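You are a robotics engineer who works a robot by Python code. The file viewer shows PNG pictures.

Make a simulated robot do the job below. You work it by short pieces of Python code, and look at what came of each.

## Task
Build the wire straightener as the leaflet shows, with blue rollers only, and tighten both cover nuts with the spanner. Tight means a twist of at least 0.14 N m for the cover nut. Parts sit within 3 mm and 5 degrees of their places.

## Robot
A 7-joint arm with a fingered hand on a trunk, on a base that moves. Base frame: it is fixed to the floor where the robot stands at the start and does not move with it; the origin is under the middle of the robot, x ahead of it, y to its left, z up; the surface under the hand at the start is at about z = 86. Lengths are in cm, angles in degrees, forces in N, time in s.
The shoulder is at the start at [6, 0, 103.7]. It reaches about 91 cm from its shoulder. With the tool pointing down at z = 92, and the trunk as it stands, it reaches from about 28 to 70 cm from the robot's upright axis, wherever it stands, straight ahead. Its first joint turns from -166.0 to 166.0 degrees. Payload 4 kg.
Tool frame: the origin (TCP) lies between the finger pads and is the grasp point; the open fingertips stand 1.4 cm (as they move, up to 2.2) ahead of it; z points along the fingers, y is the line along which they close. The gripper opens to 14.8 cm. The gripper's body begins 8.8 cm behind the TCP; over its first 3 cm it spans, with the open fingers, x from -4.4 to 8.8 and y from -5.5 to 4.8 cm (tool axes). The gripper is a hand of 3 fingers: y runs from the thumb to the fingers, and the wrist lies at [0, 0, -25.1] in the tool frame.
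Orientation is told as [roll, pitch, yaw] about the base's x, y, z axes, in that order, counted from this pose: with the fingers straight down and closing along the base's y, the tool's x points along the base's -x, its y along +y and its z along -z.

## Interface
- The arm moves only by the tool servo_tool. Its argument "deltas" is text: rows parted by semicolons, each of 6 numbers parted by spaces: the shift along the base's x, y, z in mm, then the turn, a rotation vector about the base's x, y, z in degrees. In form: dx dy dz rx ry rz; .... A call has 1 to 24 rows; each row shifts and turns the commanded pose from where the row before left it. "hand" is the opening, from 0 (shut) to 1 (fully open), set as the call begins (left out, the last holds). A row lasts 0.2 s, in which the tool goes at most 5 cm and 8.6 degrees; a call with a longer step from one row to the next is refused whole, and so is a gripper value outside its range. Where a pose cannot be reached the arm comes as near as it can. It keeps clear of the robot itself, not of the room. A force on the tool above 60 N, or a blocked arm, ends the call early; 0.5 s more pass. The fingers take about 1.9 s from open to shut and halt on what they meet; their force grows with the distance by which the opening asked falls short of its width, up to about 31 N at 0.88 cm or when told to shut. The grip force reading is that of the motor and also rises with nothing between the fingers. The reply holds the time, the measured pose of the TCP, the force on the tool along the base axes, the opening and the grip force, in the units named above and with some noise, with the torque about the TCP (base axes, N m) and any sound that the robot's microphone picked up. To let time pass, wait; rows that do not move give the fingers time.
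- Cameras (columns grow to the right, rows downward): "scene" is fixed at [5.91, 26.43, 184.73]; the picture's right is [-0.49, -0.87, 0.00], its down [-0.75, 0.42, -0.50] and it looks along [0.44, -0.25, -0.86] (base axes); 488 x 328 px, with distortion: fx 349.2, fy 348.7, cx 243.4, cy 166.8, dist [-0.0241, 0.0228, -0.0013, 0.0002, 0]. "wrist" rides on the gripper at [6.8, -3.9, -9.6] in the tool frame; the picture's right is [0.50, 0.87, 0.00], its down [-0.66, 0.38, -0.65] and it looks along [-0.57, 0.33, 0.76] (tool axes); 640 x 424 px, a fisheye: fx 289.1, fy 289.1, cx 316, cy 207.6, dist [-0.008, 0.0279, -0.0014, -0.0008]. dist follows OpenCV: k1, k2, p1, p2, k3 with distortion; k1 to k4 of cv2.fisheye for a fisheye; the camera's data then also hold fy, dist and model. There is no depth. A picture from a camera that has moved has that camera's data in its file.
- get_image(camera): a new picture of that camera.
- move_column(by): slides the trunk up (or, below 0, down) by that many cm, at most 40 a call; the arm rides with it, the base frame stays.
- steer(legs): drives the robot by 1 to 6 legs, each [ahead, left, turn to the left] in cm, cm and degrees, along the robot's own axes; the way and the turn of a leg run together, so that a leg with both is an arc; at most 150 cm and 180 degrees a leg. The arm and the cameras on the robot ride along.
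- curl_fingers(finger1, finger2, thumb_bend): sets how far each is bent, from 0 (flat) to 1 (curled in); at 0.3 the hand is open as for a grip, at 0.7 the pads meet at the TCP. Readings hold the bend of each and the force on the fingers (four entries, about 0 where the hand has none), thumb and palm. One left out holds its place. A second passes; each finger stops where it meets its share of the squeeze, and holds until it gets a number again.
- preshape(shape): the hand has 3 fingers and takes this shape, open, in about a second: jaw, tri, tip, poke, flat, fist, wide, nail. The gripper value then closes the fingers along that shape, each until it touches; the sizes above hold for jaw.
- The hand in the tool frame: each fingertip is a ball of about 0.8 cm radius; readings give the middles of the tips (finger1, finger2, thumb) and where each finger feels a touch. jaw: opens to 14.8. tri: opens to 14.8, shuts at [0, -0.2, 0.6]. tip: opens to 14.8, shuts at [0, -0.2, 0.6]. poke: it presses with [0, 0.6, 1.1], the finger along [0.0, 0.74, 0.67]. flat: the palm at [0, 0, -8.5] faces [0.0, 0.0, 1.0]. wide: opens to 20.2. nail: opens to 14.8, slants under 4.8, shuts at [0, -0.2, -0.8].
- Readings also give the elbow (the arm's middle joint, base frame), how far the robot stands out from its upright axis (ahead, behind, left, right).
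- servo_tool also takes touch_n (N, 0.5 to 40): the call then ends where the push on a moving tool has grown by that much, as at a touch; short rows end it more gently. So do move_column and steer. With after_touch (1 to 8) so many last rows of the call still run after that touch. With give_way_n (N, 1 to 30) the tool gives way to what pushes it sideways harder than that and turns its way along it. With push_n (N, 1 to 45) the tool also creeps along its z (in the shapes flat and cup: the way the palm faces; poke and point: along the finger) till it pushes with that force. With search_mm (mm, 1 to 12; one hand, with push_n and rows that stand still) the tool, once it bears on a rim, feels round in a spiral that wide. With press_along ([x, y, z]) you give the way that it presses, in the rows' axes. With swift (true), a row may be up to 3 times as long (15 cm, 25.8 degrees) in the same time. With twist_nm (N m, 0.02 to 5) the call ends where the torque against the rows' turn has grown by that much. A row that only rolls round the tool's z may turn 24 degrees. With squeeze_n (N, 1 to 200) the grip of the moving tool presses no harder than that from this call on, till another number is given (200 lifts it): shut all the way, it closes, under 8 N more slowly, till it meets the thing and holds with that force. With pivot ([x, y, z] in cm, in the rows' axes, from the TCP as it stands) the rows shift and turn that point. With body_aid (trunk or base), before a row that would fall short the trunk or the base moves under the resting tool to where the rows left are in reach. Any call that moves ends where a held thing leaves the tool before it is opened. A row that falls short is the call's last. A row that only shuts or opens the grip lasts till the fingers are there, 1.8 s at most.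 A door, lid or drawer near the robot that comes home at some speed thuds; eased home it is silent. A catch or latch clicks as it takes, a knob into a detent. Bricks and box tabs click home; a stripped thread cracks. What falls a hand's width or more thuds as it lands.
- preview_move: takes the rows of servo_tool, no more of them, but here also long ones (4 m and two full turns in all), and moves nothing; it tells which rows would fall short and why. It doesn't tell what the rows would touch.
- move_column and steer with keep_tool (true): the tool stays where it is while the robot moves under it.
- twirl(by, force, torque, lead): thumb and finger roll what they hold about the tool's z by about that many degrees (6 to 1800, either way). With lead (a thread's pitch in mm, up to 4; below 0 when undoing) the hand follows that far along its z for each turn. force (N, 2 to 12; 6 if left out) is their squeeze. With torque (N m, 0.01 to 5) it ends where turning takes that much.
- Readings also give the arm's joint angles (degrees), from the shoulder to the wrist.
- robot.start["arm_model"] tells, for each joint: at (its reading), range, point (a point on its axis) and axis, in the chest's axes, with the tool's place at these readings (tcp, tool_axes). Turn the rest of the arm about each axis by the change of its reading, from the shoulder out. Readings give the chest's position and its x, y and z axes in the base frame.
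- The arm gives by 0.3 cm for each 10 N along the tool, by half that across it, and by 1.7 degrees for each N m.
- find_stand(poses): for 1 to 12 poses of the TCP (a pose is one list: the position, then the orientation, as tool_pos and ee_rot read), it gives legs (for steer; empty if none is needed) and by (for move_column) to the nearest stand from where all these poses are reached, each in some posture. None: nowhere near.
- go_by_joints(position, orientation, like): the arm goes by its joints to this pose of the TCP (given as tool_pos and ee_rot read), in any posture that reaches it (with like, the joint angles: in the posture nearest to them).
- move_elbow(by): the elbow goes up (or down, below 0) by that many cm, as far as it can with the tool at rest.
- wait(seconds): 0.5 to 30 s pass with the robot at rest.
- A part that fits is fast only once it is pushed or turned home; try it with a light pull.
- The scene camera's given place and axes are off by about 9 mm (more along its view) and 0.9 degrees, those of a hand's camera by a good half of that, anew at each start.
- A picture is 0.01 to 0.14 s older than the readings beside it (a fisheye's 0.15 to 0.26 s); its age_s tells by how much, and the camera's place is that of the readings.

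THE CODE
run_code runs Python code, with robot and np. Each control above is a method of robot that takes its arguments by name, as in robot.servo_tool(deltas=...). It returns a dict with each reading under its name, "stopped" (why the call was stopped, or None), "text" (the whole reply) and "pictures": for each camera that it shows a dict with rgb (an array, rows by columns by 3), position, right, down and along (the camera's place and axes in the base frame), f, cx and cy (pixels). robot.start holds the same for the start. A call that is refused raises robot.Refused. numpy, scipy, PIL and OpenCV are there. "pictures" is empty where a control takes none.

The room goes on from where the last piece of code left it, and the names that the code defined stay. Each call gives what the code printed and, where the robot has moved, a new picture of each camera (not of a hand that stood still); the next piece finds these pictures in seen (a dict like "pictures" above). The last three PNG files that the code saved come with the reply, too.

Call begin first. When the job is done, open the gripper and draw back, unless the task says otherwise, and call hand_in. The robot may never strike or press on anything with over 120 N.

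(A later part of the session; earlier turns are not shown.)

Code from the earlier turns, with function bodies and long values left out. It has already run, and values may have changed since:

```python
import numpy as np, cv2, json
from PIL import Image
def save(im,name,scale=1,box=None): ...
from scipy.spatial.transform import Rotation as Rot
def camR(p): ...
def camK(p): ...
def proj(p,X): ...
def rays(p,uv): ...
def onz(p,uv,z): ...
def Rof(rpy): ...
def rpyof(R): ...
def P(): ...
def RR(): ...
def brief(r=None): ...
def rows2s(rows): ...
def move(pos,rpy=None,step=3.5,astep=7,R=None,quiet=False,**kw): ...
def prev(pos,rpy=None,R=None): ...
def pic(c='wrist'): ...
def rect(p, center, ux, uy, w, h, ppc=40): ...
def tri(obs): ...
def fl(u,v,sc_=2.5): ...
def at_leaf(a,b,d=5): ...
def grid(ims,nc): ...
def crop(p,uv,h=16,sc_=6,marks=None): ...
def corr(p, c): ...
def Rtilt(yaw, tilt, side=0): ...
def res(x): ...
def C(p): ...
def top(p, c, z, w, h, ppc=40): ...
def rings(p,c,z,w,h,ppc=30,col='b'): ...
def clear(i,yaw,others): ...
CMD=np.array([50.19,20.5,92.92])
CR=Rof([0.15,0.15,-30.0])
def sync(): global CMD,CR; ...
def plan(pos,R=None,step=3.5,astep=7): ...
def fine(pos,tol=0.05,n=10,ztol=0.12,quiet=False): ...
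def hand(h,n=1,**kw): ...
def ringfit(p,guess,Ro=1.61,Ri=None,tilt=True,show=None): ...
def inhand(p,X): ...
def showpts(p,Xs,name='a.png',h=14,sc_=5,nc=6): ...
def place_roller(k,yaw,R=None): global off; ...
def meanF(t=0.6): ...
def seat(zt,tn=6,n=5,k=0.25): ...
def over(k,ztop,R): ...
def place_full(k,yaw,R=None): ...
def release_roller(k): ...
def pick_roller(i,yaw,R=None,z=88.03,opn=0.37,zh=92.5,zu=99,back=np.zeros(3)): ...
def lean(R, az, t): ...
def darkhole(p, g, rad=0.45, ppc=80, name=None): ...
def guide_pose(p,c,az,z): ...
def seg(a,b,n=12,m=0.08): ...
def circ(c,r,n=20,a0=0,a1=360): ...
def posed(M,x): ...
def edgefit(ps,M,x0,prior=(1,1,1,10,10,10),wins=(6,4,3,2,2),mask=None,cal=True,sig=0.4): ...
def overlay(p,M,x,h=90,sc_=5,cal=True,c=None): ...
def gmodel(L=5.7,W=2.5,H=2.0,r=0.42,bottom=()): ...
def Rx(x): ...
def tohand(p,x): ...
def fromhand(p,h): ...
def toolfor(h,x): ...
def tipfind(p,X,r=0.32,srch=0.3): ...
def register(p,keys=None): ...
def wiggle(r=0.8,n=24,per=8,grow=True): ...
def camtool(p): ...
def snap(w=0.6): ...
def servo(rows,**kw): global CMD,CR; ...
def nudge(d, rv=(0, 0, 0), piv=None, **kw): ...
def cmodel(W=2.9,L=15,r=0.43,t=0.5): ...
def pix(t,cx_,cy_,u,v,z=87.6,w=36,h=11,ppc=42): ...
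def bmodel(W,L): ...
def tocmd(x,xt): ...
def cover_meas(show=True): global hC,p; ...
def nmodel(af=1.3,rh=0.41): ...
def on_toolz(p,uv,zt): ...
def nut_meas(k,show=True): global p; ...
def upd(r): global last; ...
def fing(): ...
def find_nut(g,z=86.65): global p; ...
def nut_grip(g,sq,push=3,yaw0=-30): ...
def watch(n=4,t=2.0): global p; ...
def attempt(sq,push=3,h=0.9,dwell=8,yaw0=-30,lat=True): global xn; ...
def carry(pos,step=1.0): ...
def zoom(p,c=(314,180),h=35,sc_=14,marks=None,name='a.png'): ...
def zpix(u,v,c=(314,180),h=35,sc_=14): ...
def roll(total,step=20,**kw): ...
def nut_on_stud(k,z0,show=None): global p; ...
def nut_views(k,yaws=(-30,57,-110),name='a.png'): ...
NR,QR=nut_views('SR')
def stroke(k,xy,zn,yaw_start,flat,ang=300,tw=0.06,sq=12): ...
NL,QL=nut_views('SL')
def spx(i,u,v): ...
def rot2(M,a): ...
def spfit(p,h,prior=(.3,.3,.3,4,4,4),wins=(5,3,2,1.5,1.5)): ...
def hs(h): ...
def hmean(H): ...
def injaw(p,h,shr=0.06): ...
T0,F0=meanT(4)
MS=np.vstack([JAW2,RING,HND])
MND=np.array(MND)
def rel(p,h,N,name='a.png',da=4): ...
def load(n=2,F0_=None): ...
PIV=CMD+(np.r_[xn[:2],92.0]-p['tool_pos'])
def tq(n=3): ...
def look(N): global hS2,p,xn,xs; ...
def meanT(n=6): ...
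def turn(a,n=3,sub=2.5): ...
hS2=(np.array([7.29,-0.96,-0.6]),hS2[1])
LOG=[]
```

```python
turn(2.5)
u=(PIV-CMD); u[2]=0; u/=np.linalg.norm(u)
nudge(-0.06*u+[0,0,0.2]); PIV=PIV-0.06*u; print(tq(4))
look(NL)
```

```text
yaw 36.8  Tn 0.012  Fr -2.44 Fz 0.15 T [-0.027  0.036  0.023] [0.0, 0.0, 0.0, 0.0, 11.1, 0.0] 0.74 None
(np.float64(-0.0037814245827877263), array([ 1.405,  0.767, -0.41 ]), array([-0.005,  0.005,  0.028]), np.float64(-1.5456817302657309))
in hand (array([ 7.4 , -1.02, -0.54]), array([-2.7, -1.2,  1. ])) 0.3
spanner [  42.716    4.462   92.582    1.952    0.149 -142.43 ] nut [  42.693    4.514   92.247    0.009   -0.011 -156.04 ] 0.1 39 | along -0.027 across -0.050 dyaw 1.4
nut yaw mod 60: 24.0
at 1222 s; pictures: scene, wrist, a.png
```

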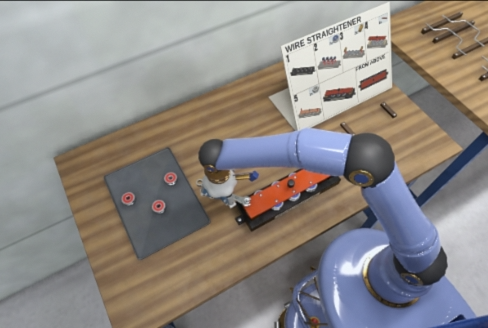

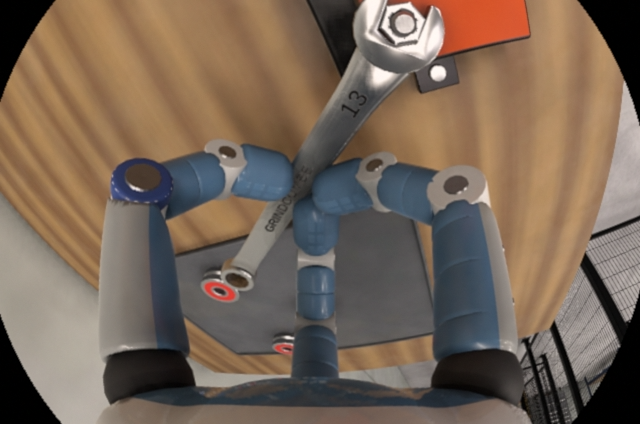

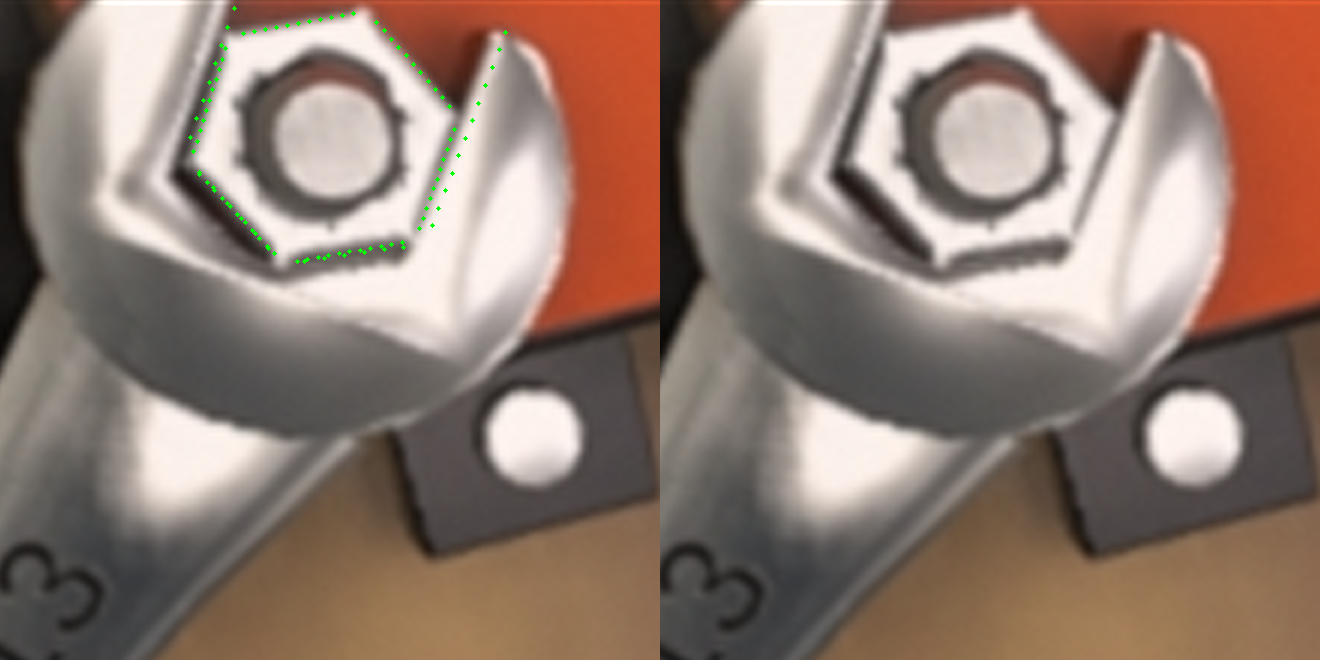

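```python
hS2=(np.array([7.29,-0.96,-0.55]),hS2[1])
LOG=[]
for i in range(10):
    t=turn(-1.5,n=3); LOG.append((rpyof(CR)[2],t))
    if t>0.25: break
look(NL)
```

```text
yaw 35.3  Tn 0.061  Fr 0.25 Fz -0.37 T [ 0.003 -0.011 -0.01 ] [0.0, 0.0, 0.0, 0.0, 8.8, 0.0] 0.73 None
yaw 33.8  Tn 0.209  Fr -0.87 Fz -0.38 T [-0.007 -0.008  0.02 ] [0.0, 10.2, 0.0, 0.0, 8.3, 0.0] 0.73 None
yaw 32.3  Tn 0.247  Fr -1.16 Fz -0.16 T [ 0.02  -0.011  0.037] [0.1, 10.7, 0.0, 0.1, 8.2, 0.0] 0.73 None
yaw 30.8  Tn 0.239  Fr 0.18 Fz -0.50 T [-0.01  -0.021  0.017] [0.0, 10.9, 0.0, 0.0, 8.0, 0.0] 0.73 None
yaw 29.3  Tn 0.234  Fr -1.77 Fz -0.16 T [ 0.01  -0.001  0.04 ] [0.0, 10.3, 0.1, 0.0, 7.9, 0.1] 0.73 None
yaw 27.8  Tn 0.265  Fr -2.96 Fz -0.23 T [0.007 0.016 0.057] [0.0, 10.4, 0.0, 0.0, 8.2, 0.0] 0.73 None
in hand (array([ 7.25, -1.08, -0.55]), array([-3.6, -1.8,  1.9])) 0.28
spanner [  42.882    4.484   92.359    1.107   -0.468 -150.26 ] nut [  42.7      4.666   92.246    0.008   -0.012 -161.92 ] 0.44 36 | along 0.002 across -0.257 dyaw 3.3
nut yaw mod 60: 18.1
at 1236 s; pictures: scene, wrist, a.png
```

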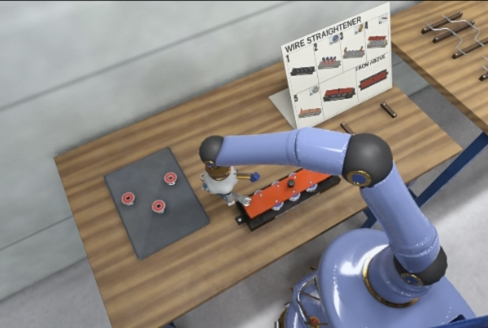

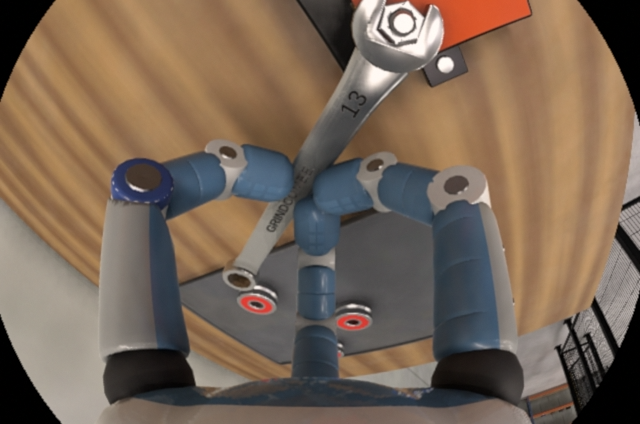

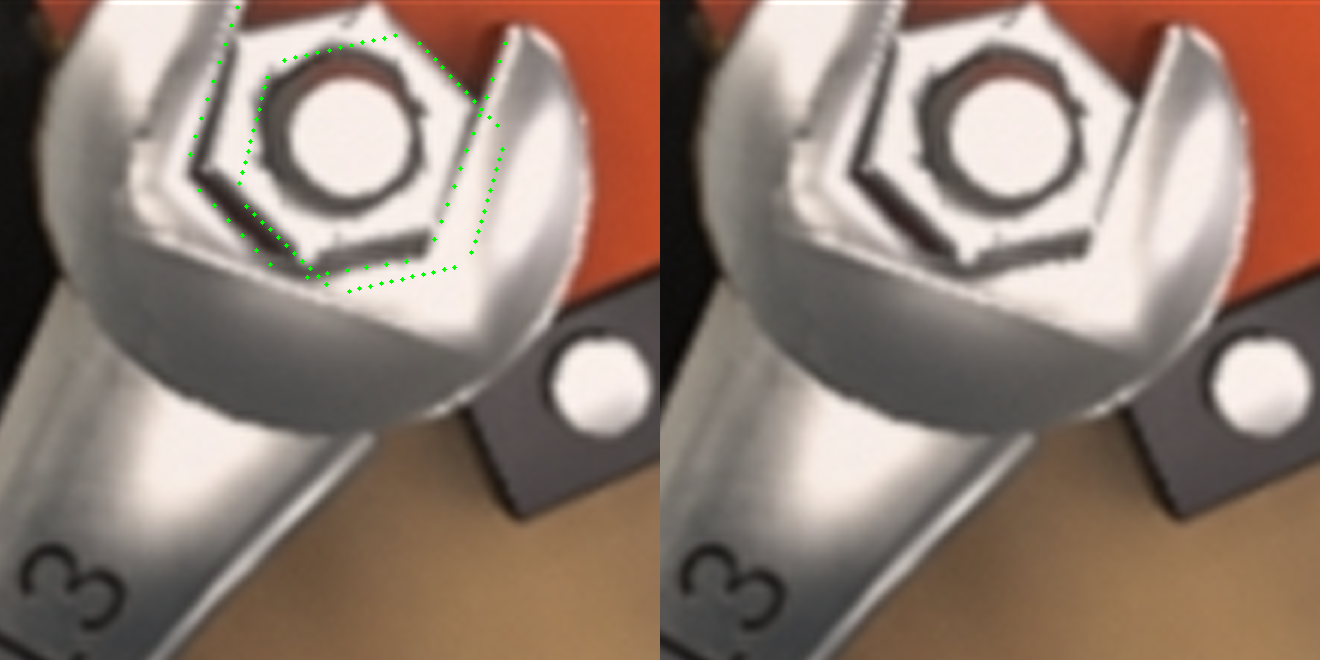

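```python
def nutang(N,n=2):
    out=[]
    for i in range(n):
        p=snap(0.5); q=C(p)
        xs=fromhand(p,hS2)
        best=[]
        for dx,dy in((0,0),(.1,0),(-.1,0),(0,.1),(0,-.1)):
            x0=np.array([xs[0]+dx,xs[1]+dy,92.26,0,0,xs[5]-15])
            best.append(edgefit(p,MND,x0,prior=(.3,.3,.05,.1,.1,8),wins=(3,2,1.5,1.2)))
        b=min(best,key=lambda t:t[1]); out.append((round(b[0][5]%60,1),b[1],b[2]))
    return out,p,b[0]
o,p1,x1=nutang(NL); print(o)
for i in range(14):
    t=turn(1.5 if i<4 else 0.6,n=3)
    if t<-0.16: break
o,p2,x2_=nutang(NL); print(o)
Image.fromarray(np.hstack([overlay(p1,MND,x1,h=45,sc_=7,c=[402,45]),overlay(p2,MND,x2_,h=45,sc_=7,c=[402,45])])).save('a.png')
```

```text
[(np.float64(16.8), 0.21, 54), (np.float64(17.2), 0.22, 54)]
yaw 29.3  Tn 0.121  Fr -2.78 Fz -0.30 T [0.013 0.006 0.02 ] [0.1, 0.0, 0.0, 0.0, 8.7, 0.0] 0.73 None
yaw 30.8  Tn 0.029  Fr 0.19 Fz -0.18 T [ 0.003  0.016 -0.01 ] [0.0, 0.0, 0.1, 0.0, 9.5, 0.1] 0.73 None
yaw 32.3  Tn 0.018  Fr -1.33 Fz -0.38 T [-0.03   0.026  0.033] [0.0, 0.1, 0.1, 0.0, 9.7, 0.1] 0.73 None
yaw 33.8  Tn -0.002  Fr -2.23 Fz -0.34 T [0.003 0.016 0.043] [0.0, 0.0, 0.1, 0.0, 9.5, 0.0] 0.73 None
yaw 34.4  Tn -0.006  Fr 0.20 Fz -0.31 T [-0.013  0.019 -0.01 ] [0.0, 0.1, 0.0, 0.0, 9.4, 0.0] 0.73 None
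yaw 35.0  Tn -0.031  Fr -0.41 Fz -0.13 T [0.    0.009 0.003] [0.1, 0.0, 0.1, 0.0, 9.9, 0.0] 0.73 None
yaw 35.6  Tn -0.066  Fr -0.89 Fz -0.49 T [0.01  0.006 0.017] [0.1, 0.1, 0.0, 0.1, 9.7, 0.1] 0.73 None
yaw 36.2  Tn -0.121  Fr -0.93 Fz -0.44 T [-0.03   0.016  0.003] [0.0, 0.1, 0.1, 0.0, 10.3, 0.1] 0.74 None
yaw 36.8  Tn -0.123  Fr 0.33 Fz -0.03 T [-0.04   0.006 -0.037] [0.0, 0.0, 0.0, 0.1, 10.7, 0.1] 0.76 None
yaw 37.4  Tn -0.192  Fr -0.59 Fz -0.07 T [-0.033  0.012 -0.02 ] [0.1, 0.0, 0.0, 0.0, 11.3, 0.0] 0.77 None
[(np.float64(18.4), 0.29, 50), (np.float64(20.9), 0.32, 62)]
at 1261 s; pictures: scene, wrist, a.png
```

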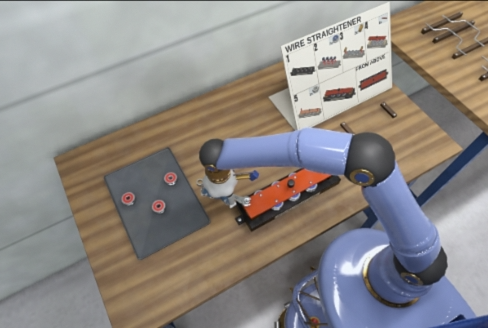

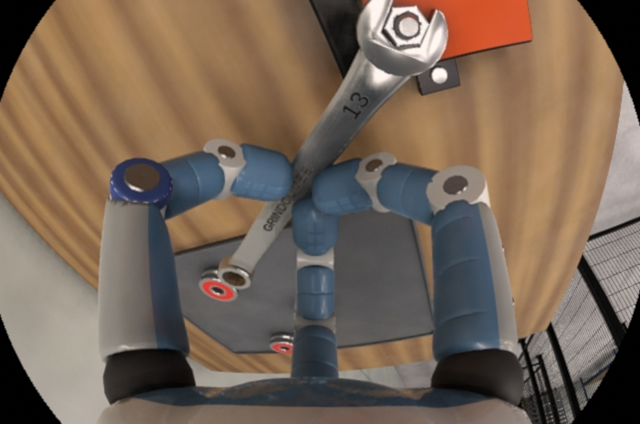

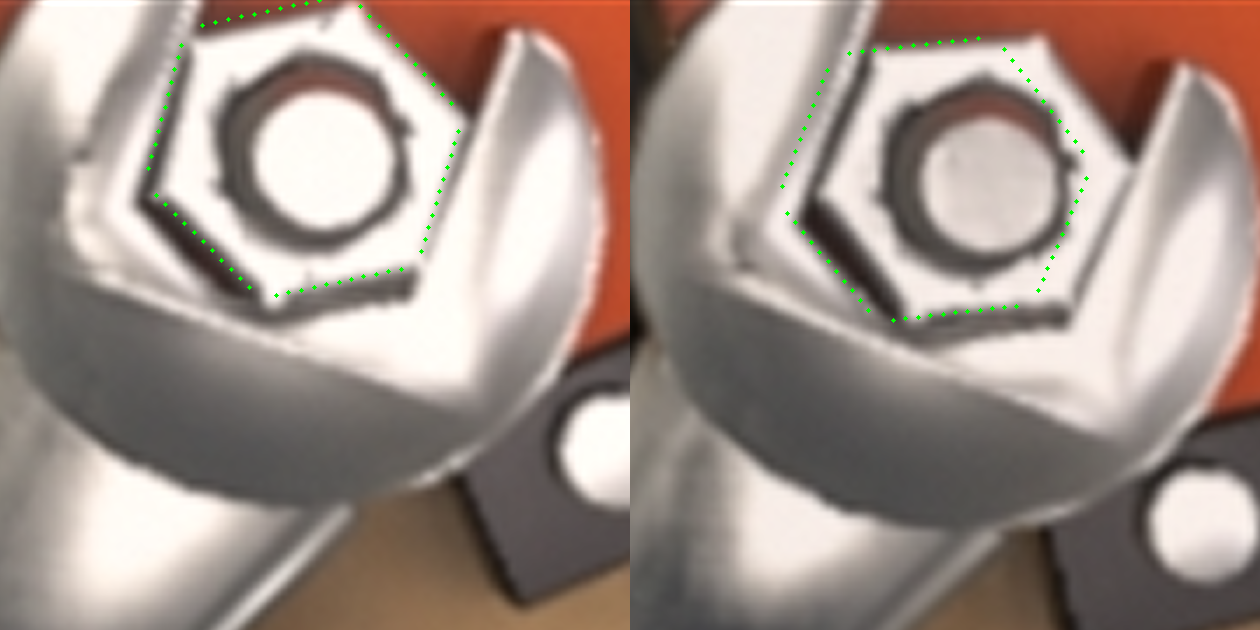

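```python
turn(-4,n=2,sub=1.5)
for i in range(6):
    t=turn(-1.0,n=3)
print(tq(6)[0])
o,p1,x1=nutang(NL); print(o)
for i in range(4):
    t=turn(1.2,n=2)
    if t<0.03: break
o,p2,x2_=nutang(NL); print(o)
Image.fromarray(np.hstack([overlay(p1,MND,x1,h=45,sc_=7,c=[402,45]),overlay(p2,MND,x2_,h=45,sc_=7,c=[402,45])])).save('a.png')
```

```text
yaw 33.4  Tn -0.013  Fr -1.04 Fz -0.19 T [-0.02   0.018 -0.01 ] [0.0, 0.0, 0.0, 0.0, 10.0, 0.1] 0.71 None
yaw 32.4  Tn 0.010  Fr -0.12 Fz -0.44 T [-0.023  0.016  0.007] [0.0, 0.0, 0.0, 0.1, 10.0, 0.0] 0.71 None
yaw 31.4  Tn -0.000  Fr -1.68 Fz -0.44 T [-0.017  0.003  0.007] [0.1, 0.1, 0.0, 0.0, 9.6, 0.0] 0.71 None
yaw 30.4  Tn 0.071  Fr -2.11 Fz -0.04 T [-0.03   0.019  0.03 ] [0.0, 0.0, 0.0, 0.1, 9.8, 0.0] 0.71 None
yaw 29.4  Tn 0.157  Fr -2.17 Fz 0.49 T [-0.03   0.036  0.057] [0.1, 0.0, 0.0, 0.0, 10.3, 0.0] 0.7 None
yaw 28.4  Tn 0.233  Fr -0.75 Fz -0.01 T [ 0.003 -0.024  0.033] [0.1, 10.2, 0.1, 0.0, 9.6, 0.1] 0.7 None
yaw 27.4  Tn 0.289  Fr -0.71 Fz 0.27 T [0.007 0.009 0.033] [0.0, 10.5, 0.0, 0.0, 9.5, 0.0] 0.7 None
0.2699067487003373
[(np.float64(16.5), 0.23, 59), (np.float64(16.5), 0.21, 59)]
yaw 28.6  Tn 0.144  Fr 0.21 Fz -0.19 T [-0.005  0.012  0.01 ] [0.0, 0.0, 0.0, 0.1, 10.1, 0.1] 0.7 None
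yaw 29.8  Tn 0.047  Fr -0.40 Fz -0.28 T [-0.005  0.008  0.005] [0.0, 0.1, 0.0, 0.0, 10.3, 0.0] 0.7 None
yaw 31.0  Tn 0.004  Fr -0.14 Fz -0.17 T [0.005 0.003 0.005] [0.0, 0.0, 0.0, 0.1, 10.6, 0.0] 0.7 None
[(np.float64(17.6), 0.23, 62), (np.float64(17.5), 0.21, 63)]
at 1287 s; pictures: scene, wrist, a.png
```

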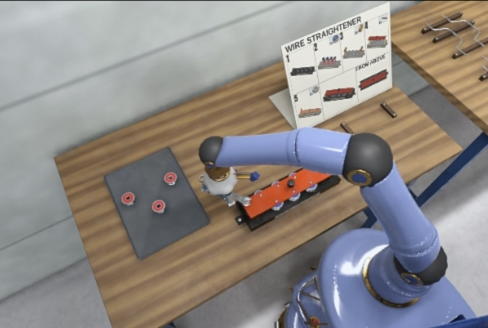

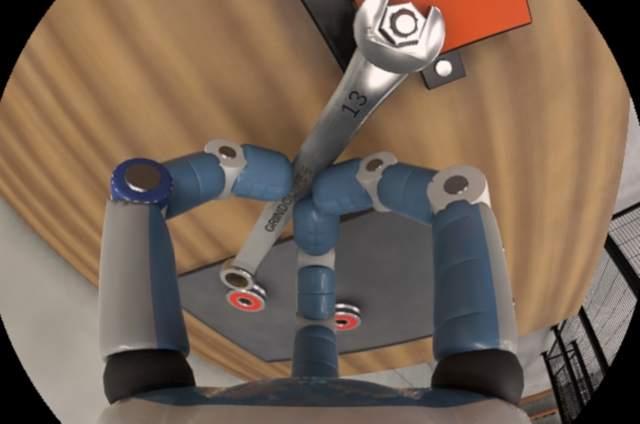

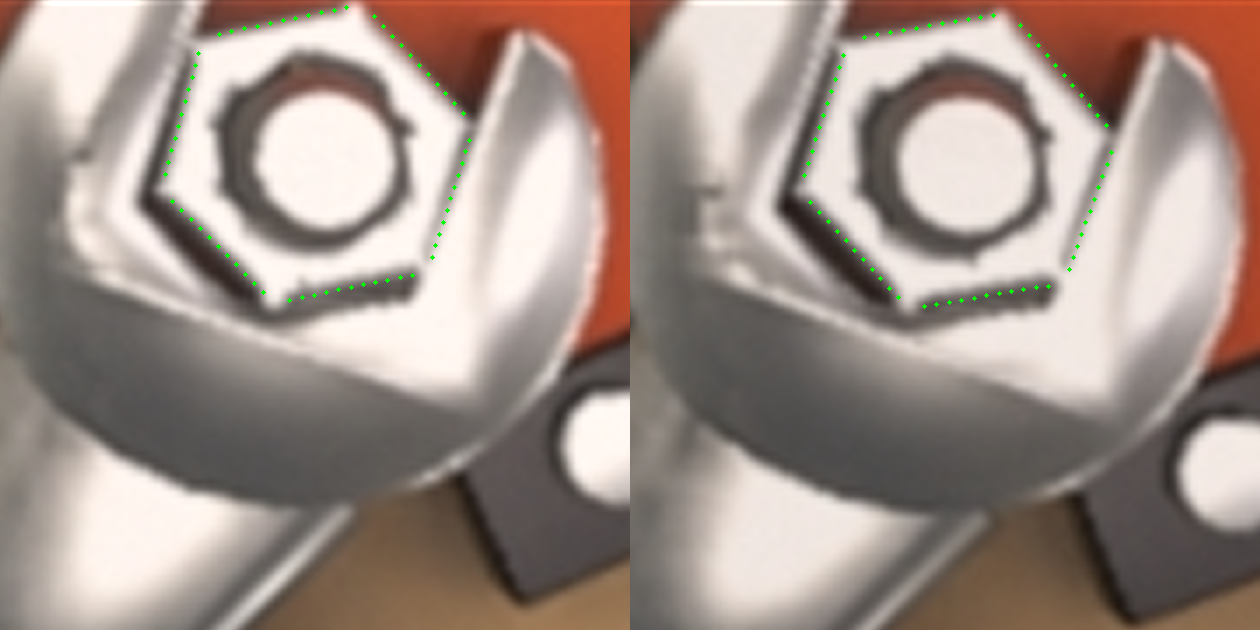

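```python
turn(1.2,n=1)
aj=np.radians(17.5+30-180); dj=np.array([np.cos(aj),np.sin(aj),0]); nj=np.array([-dj[1],dj[0],0]); print(dj)
for i in range(4):
    nudge(-0.5*dj); F,T=load(1)
    if np.linalg.norm(F)>5: break
else:
    nudge([0,0,1.5]); nudge([0,0,2.2])
    p=snap(); x,h,e=spfit(p,hS2,prior=(.3,.3,.3,4,4,4)); print(x,e,hs(h)); fing()
    Image.fromarray(overlay(p,MS,x,h=170,sc_=3)).save('a.png')
```

```text
yaw 32.2  Tn 0.014  Fr -0.21 Fz -0.21 T [0.03  0.003 0.02 ] [0.1, 0.0, 0.0, 0.1, 10.5, 0.1] 0.7 None
[-0.676 -0.737  0.   ]
  Fd -0.26 Fn 0.26 Fz -0.39 T [ 0.     0.022 -0.01 ]
  Fd -0.25 Fn 0.35 Fz -0.55 T [0.05  0.012 0.03 ]
  Fd -0.24 Fn 0.15 Fz -0.17 T [0.01  0.042 0.05 ]
  Fd -0.03 Fn 0.32 Fz 0.18 T [0.03  0.012 0.01 ]
[  44.17     6.184   95.858   -1.632    0.396 -147.247] 0.29 (array([ 7.26, -0.98, -0.35]), array([-6.1, -0.8,  0.8]))
gap 0.7 gf 5.0 tips [[0.65, 0.48, -0.82], [-0.61, 0.44, -0.59], [0.04, -1.87, -0.58]] ff [0.0, 0.0, 0.0, 0.1, 10.3, 0.0] touch [None, None, [0.0, -1.42, -0.15]]
at 1295 s; pictures: scene, wrist, a.png
```

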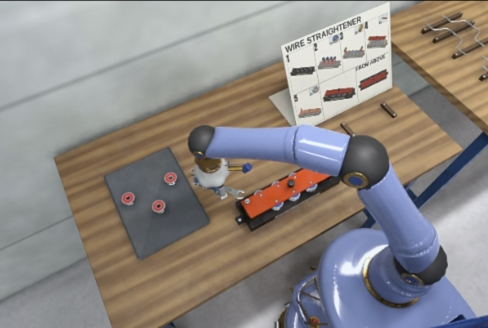

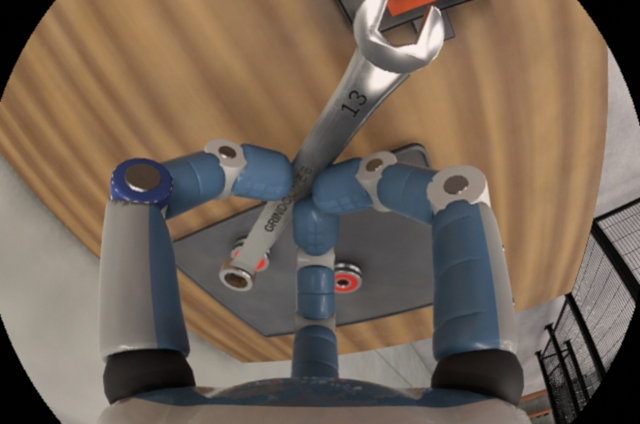

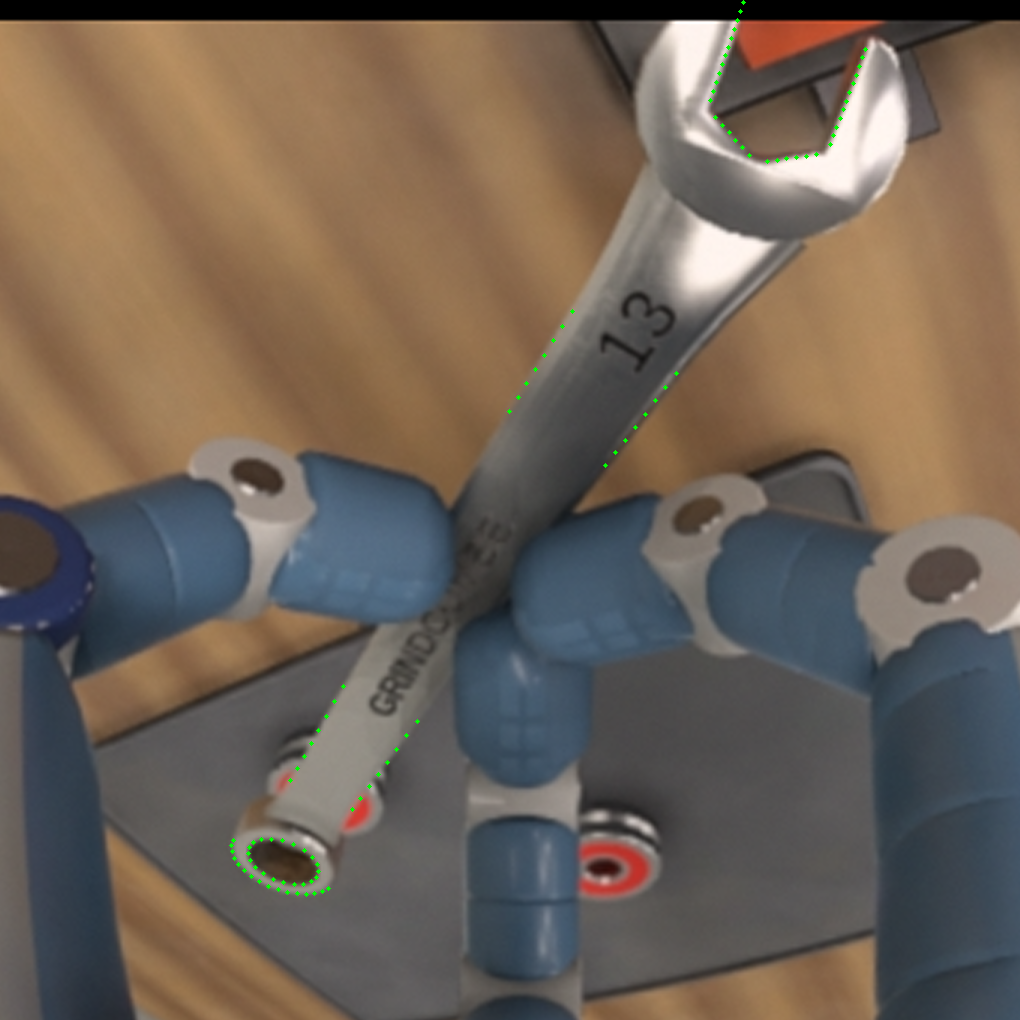

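```python
H=[h]
move([50,0,95.6],[-4.2,-1.0,10],step=1.5,astep=5,quiet=True)
move([47,-15,95.6],[-4.2,-1.0,-40],step=1.5,astep=5,quiet=True)
p=snap(); x,h,e=spfit(p,H[0]); print(x,e,hs(h)); H.append(h)
move([43,-32,95.6],[-4.2,-1.0,-72],step=1.5,astep=5)
p=snap(); x,h,e=spfit(p,H[0]); print(x,e,hs(h)); H.append(h); fing()
hS=hmean(H); print(hs(hS))
hS=(hS[0],np.diag([1,-1,-1])@Rot.from_euler('xyz',[-4.5,hs(hS)[1][1],hs(hS)[1][2]],degrees=True).as_matrix())
tp,Rt=toolfor(hS,[39.18,-22.43,94.6,0,0,108.8]); print(tp,rpyof(Rt)); move(tp,R=Rt,step=1.0)
tp,Rt=toolfor(hS,[39.18,-22.43,93.45,0,0,108.8]); move(tp,R=Rt,step=0.5)
p=snap(); xs,xn=rel(p,hS,NR)
```

```text
[ 40.782 -11.146  96.05   -4.582  -0.72  141.329] 0.12 (array([ 7.24, -1.08, -0.64]), array([-8.9, -1.9,  1.2]))
t 1303.6 pos [43.05, -32.01, 95.62] rot [-4.0, -0.9, -71.8] F [-0.8, 0.6, -1.0] T [0.01, -0.02, 0.02] gap 0.71 gf 4.9 stop None {}
[ 39.777 -25.442  96.284  -5.42   -0.839 109.297] 0.12 (array([ 7.26, -1.09, -0.65]), array([-9.6, -1.8,  1.2]))
gap 0.71 gf 5.0 tips [[0.65, 0.48, -0.82], [-0.48, 0.38, -0.79], [0.04, -1.87, -0.58]] ff [0.0, 0.1, 0.0, 0.1, 11.0, 0.0] touch [None, None, [0.0, -1.38, -0.09]]
(array([ 7.25, -1.05, -0.55]), array([-8.2, -1.5,  1. ]))
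[ 42.373 -29.036  94.173] [ -4.475  -1.574 -72.08 ]
t 1305.3 pos [42.36, -28.99, 94.26] rot [-4.6, -1.5, -72.3] F [-0.2, -0.1, 0.0] T [0.01, -0.01, 0.04] gap 0.71 gf 5.0 stop None {}
t 1306.3 pos [42.52, -29.05, 92.96] rot [-4.5, -1.6, -72.2] F [-0.9, 1.6, -1.3] T [0.0, 0.02, 0.02] gap 0.71 gf 4.7 stop None {}
spanner [ 39.299 -22.434  93.509   0.059  -0.073 108.615] nut [ 39.138 -22.424  92.297  -0.007  -0.021  32.787] 0.29 37 | along 0.097 across 0.128 dyaw -0.8
at 1307 s; pictures: scene, wrist, a.png
```

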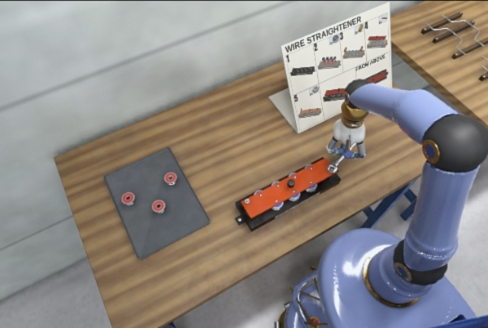

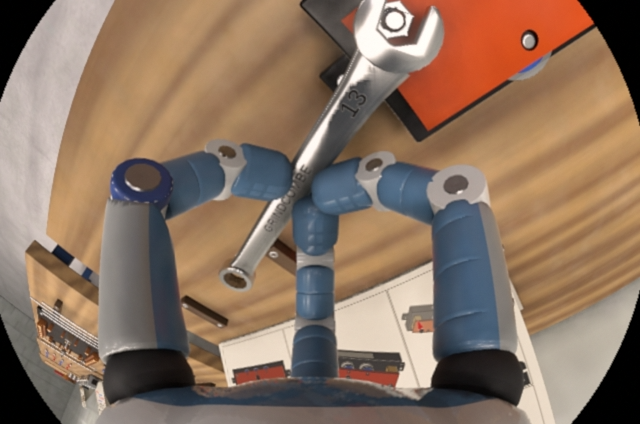

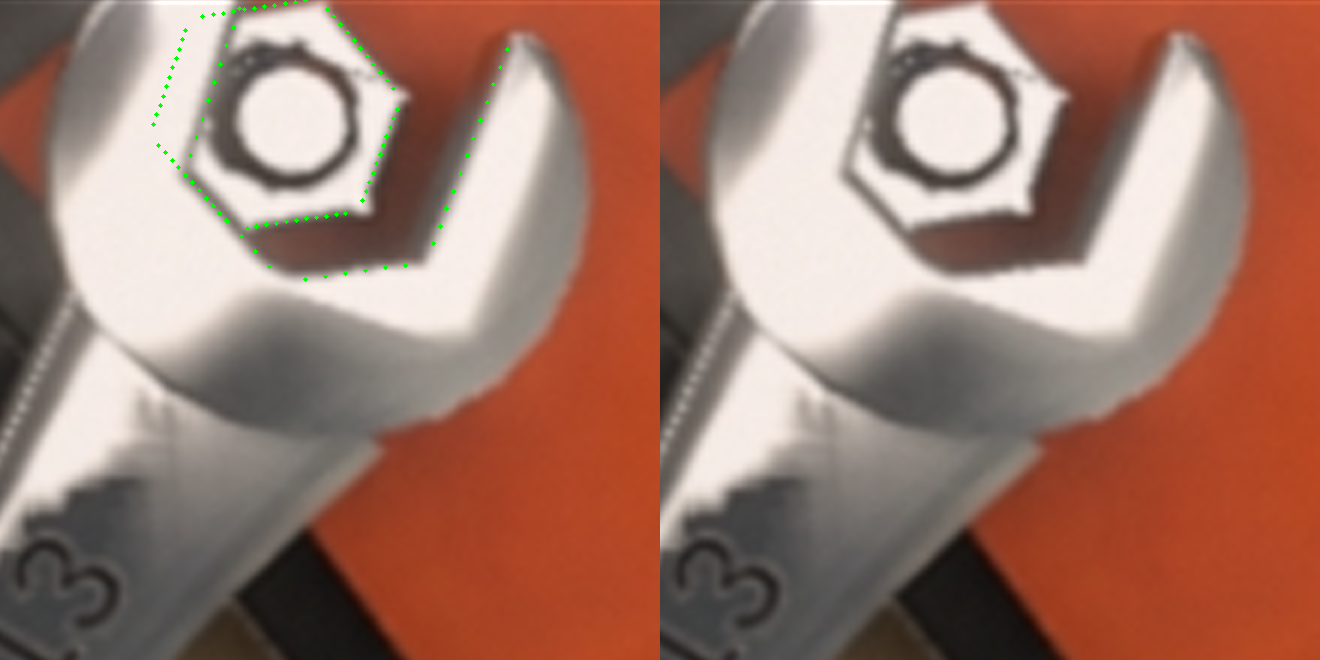

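```python
aj=np.radians(xs[5]+15); dj=np.array([np.cos(aj),np.sin(aj),0]); nj=np.array([-dj[1],dj[0],0])
uh=np.array([np.cos(np.radians(xs[5])),np.sin(np.radians(xs[5])),0])
nudge((0.097-1.65)*dj+0.13*nj,rv=2.0*uh+np.array([0,0,-0.3]),piv=xs[:3]); print(rpyof(CR))
hS=(hS[0],np.diag([1,-1,-1])@Rot.from_euler('xyz',[-6.5,hs(hS)[1][1],hs(hS)[1][2]],degrees=True).as_matrix())
T0,F0=meanT(10); print('base',T0,F0)
nudge([0,0,-0.8]); load(1); nudge([0,0,-0.35]); load(2)
p=snap(); xs,xn=rel(p,hS,NR); print(CMD,P())
```

```text
[ -6.45   -1.595 -72.323]
base [-0.002 -0.015  0.004] [-0.113 -0.017 -0.776]
  Fd 0.04 Fn 0.16 Fz 0.23 T [ 0.012 -0.005 -0.024]
  Fd 0.04 Fn -0.18 Fz 0.76 T [ 0.047  0.03  -0.009]
spanner [ 39.919 -23.884  92.298   0.12    0.225 108.671] nut [ 39.181 -22.427  92.291  -0.011  -0.014  33.812] nan 0 | along 1.621 across -0.194 dyaw 0.1
[ 43.088 -30.42   91.827] [ 43.12 -30.53  91.76]
at 1317 s; pictures: scene, wrist, a.png
```

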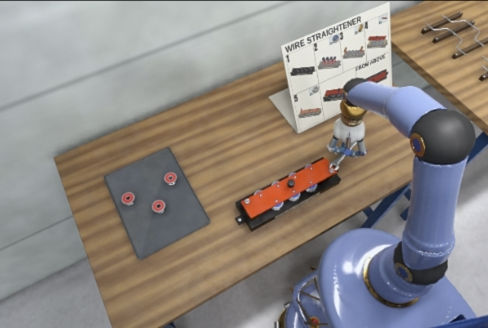

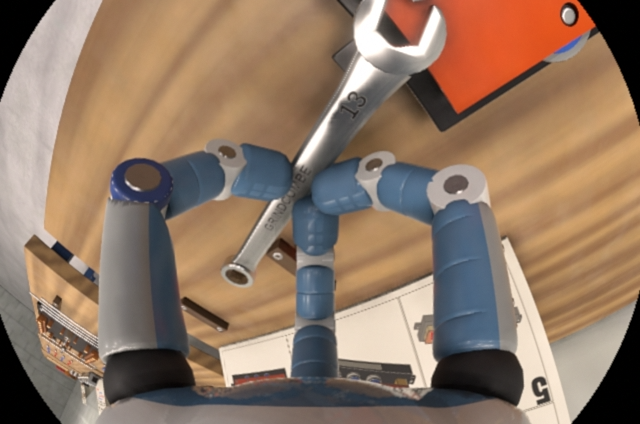

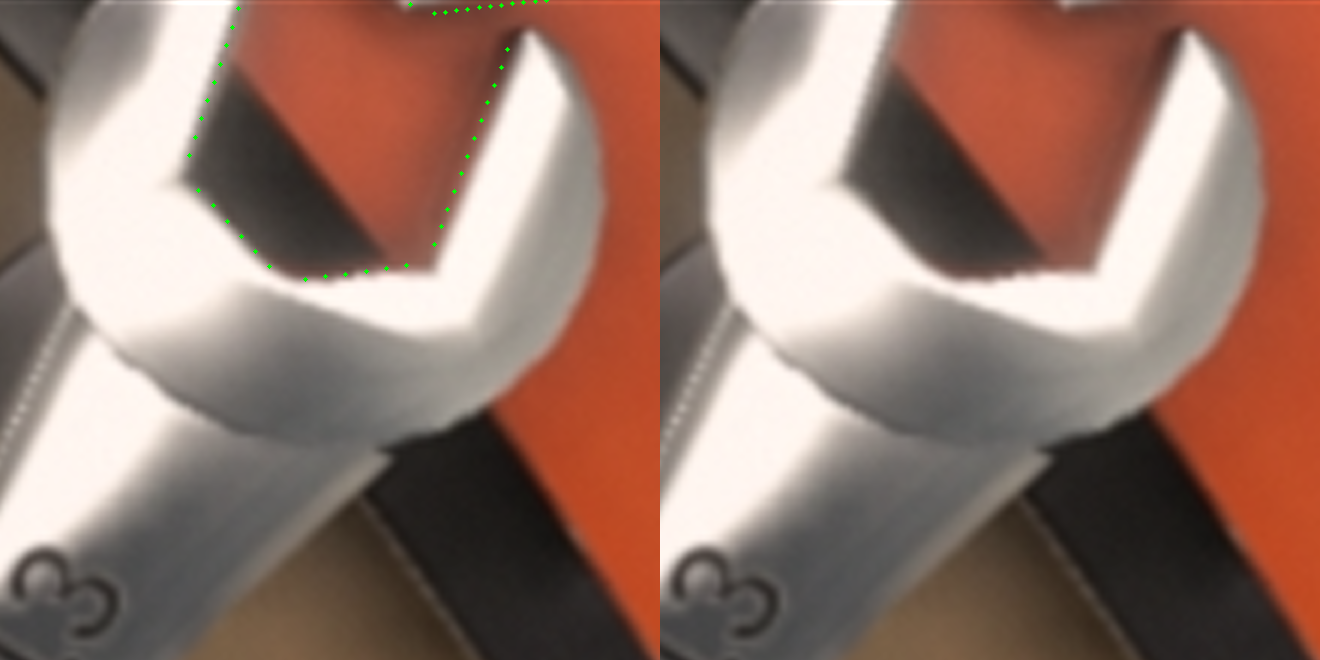

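```python
nudge(0.12*dj-0.04*nj+[0,0,0.17]); F,T=load()
p=snap(); x,h,e=spfit(p,hS,prior=(.2,.2,.1,2,1,3),wins=(3,2,1.5,1.5)); print(x,e,hs(h)); hS2=h
for i in range(4):
    nudge(0.12*dj); F,T=load()
    if F@dj<-1.5: break
p=snap(); fing()
xs,xn=rel(p,hS2,NR); print(CMD,P())
```

```text
Fd -0.31 Fn -0.02 Fz 0.58 T [ 0.027  0.03  -0.009]
[ 39.905 -23.546  92.605  -2.489  -0.947 109.13 ] 0.29 (array([ 7.25, -1.13, -0.7 ]), array([-9. , -2.6,  1.7]))
  Fd -0.11 Fn -0.05 Fz 0.55 T [ 0.017  0.045 -0.009]
  Fd -0.29 Fn -0.09 Fz 0.33 T [0.017 0.025 0.016]
  Fd -0.44 Fn -0.36 Fz 0.23 T [0.002 0.05  0.016]
  Fd -0.58 Fn 0.03 Fz 0.41 T [0.012 0.02  0.021]
gap 0.72 gf 4.9 tips [[0.65, 0.48, -0.82], [-0.48, 0.38, -0.79], [0.04, -1.87, -0.58]] ff [0.0, 0.1, 0.0, 0.1, 12.9, 0.0] touch [None, None, [-0.13, -1.46, -0.15]]
spanner [ 39.771 -23.271  92.561  -2.338  -0.959 109.193] nut [ 39.265 -22.38   92.291  -0.011  -0.014  33.399] 0.09 20 | along 1.021 across -0.082 dyaw -0.8
[ 42.789 -29.898  91.997] [ 42.76 -29.88  91.88]
at 1326 s; pictures: scene, wrist, a.png
```

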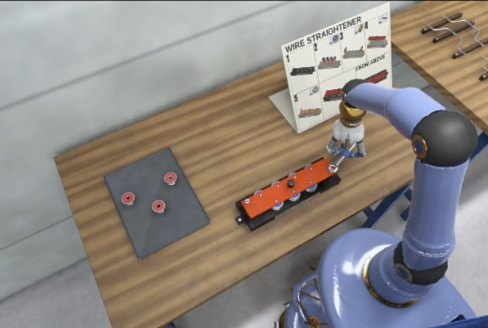

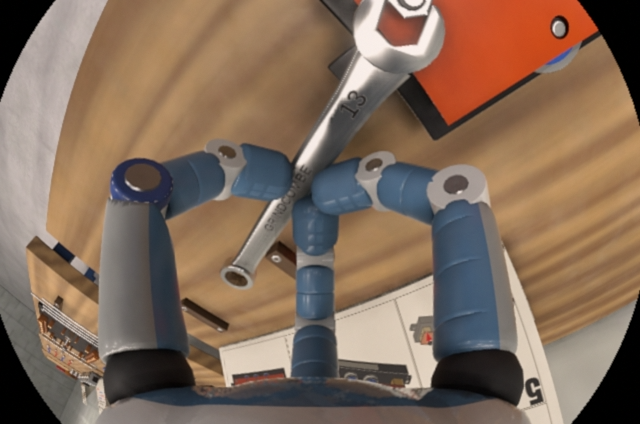

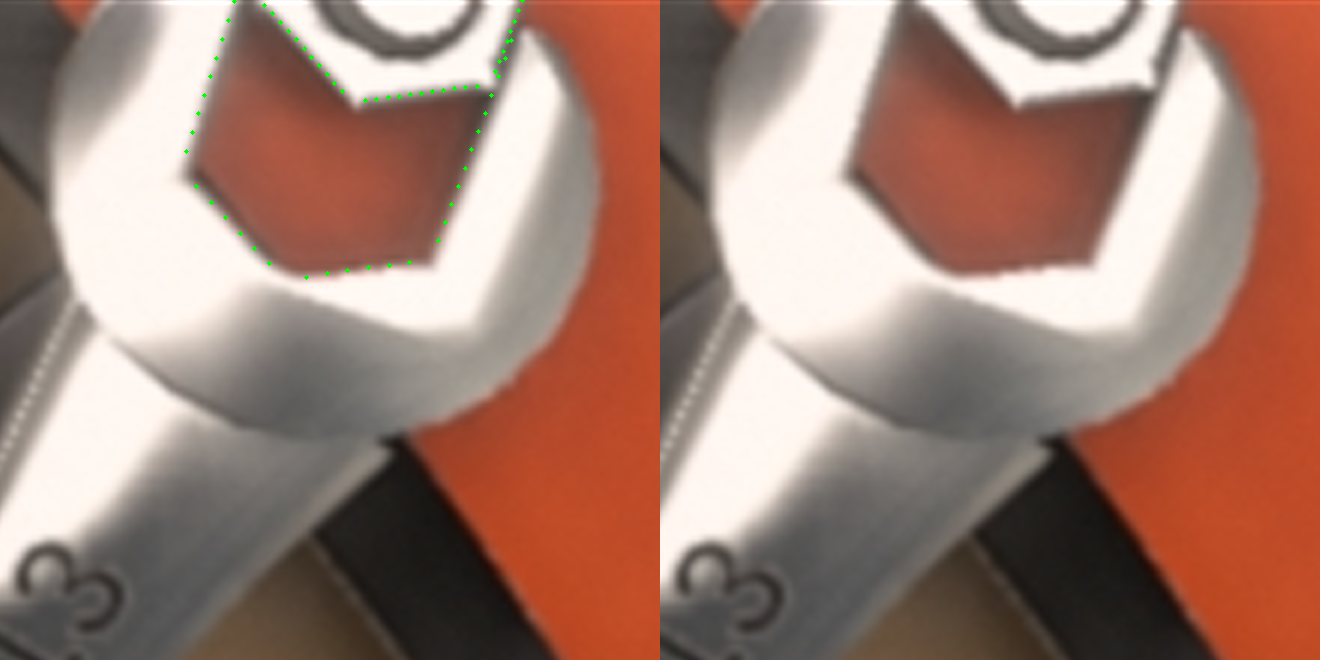

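```python
for i in range(4):
    nudge(0.225*dj+[0,0,0.035]); F,T=load()
    if F@dj<-2.5: break
p=snap(); fing()
xs,xn=rel(p,hS2,NR); print(CMD,P())
```

```text
Fd -0.77 Fn -0.27 Fz 0.59 T [0.002 0.055 0.001]
  Fd -0.28 Fn -0.08 Fz 0.27 T [0.007 0.02  0.006]
  Fd -0.65 Fn 0.04 Fz 0.12 T [ 0.012 -0.005  0.011]
  Fd -0.74 Fn -0.16 Fz -0.22 T [-0.003  0.025  0.016]
gap 0.72 gf 4.8 tips [[0.65, 0.48, -0.82], [-0.48, 0.38, -0.79], [0.04, -1.87, -0.58]] ff [0.1, 0.0, 0.1, 0.0, 11.5, 0.0] touch [None, None, [0.06, -1.41, -0.08]]
spanner [ 39.157 -22.439  92.753  -2.437  -0.927 109.246] nut [ 39.115 -22.337  92.293  -0.018  -0.025  34.685] 0.31 55 | along 0.108 across -0.022 dyaw 0.4
[ 42.291 -29.148  92.137] [ 42.32 -29.12  91.98]
at 1334 s; pictures: scene, wrist, a.png
```

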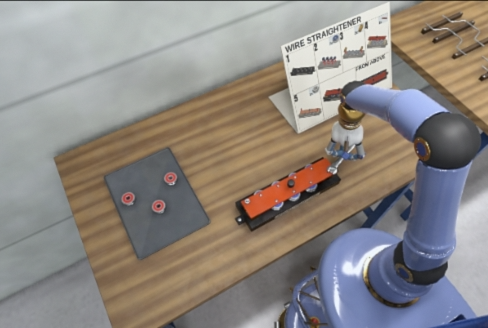

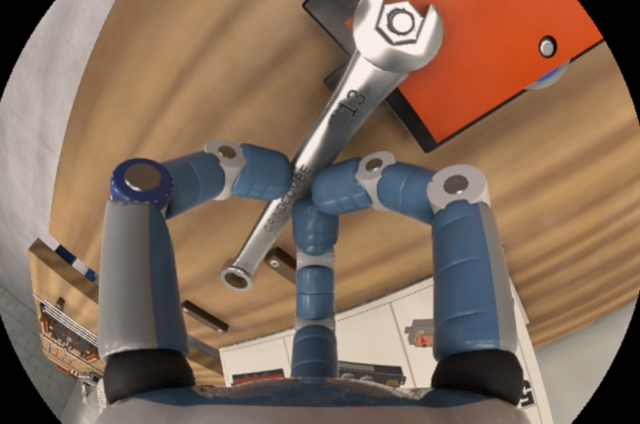

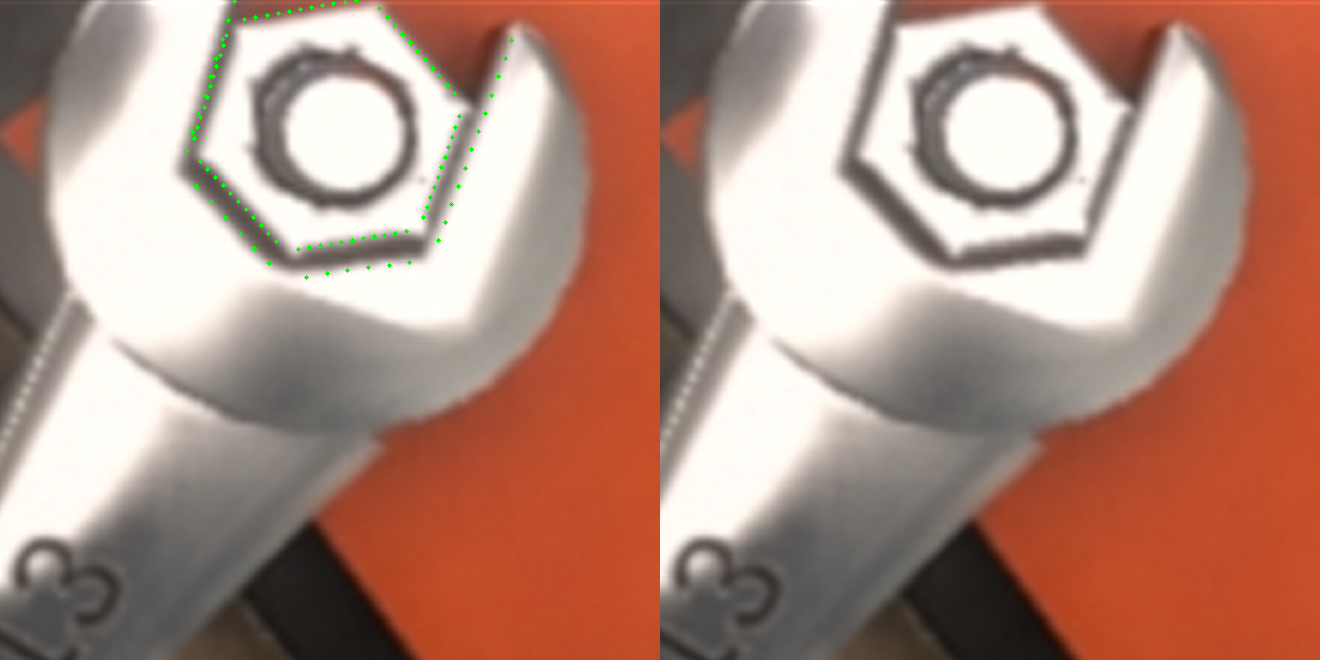

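```python
hS2=(np.array([7.27,-1.08,-0.5]),hS2[1])
o,p,x1=nutang(NR); print(o,x1)
PIV=CMD+(np.r_[x1[:2],92.0]-p['tool_pos']); print(PIV)
print(tq(3))
for i in range(5):
    t=turn(2.0)
    if abs(t)>0.35: break
o,p,x1=nutang(NR); print(o,x1)
Image.fromarray(overlay(p,MND,x1,h=45,sc_=7,c=[402,45])).save('a.png')
```

```text
[(np.float64(34.7), 0.03, 57), (np.float64(34.7), 0.17, 57)] [ 39.165 -22.306  92.098   0.014   0.006  94.704]
[ 39.07  -22.416  91.977]
(np.float64(0.013753954542842842), array([ 0.336, -0.876,  0.096]), array([-0.005,  0.002,  0.019]), np.float64(-0.9356769382927768))
yaw -70.3  Tn -0.006  Fr 0.25 Fz 0.29 T [-0.001  0.028 -0.004] [0.0, 0.0, 0.0, 0.0, 11.9, 0.0] 0.72 None
yaw -68.3  Tn -0.080  Fr -0.11 Fz -0.15 T [-0.011  0.052 -0.014] [0.1, 0.0, 0.0, 0.0, 12.2, 0.1] 0.72 None
yaw -66.3  Tn -0.143  Fr -0.56 Fz 0.12 T [-0.015  0.062 -0.004] [0.0, 0.0, 0.0, 0.0, 13.1, 0.0] 0.72 None
yaw -64.3  Tn -0.159  Fr 2.17 Fz -0.44 T [-0.018  0.025 -0.054] [0.0, 0.0, 0.1, 0.0, 13.0, 0.1] 0.72 None
yaw -62.3  Tn -0.145  Fr -0.56 Fz -0.51 T [-0.011  0.018  0.019] [0.1, 0.0, 0.0, 0.0, 13.3, 0.0] 0.72 None
[(np.float64(41.1), 0.19, 60), (np.float64(41.0), 0.19, 59)] [ 39.063 -22.398  92.131   0.013   0.007 101.019]
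at 1349 s; pictures: scene, wrist, a.png
```

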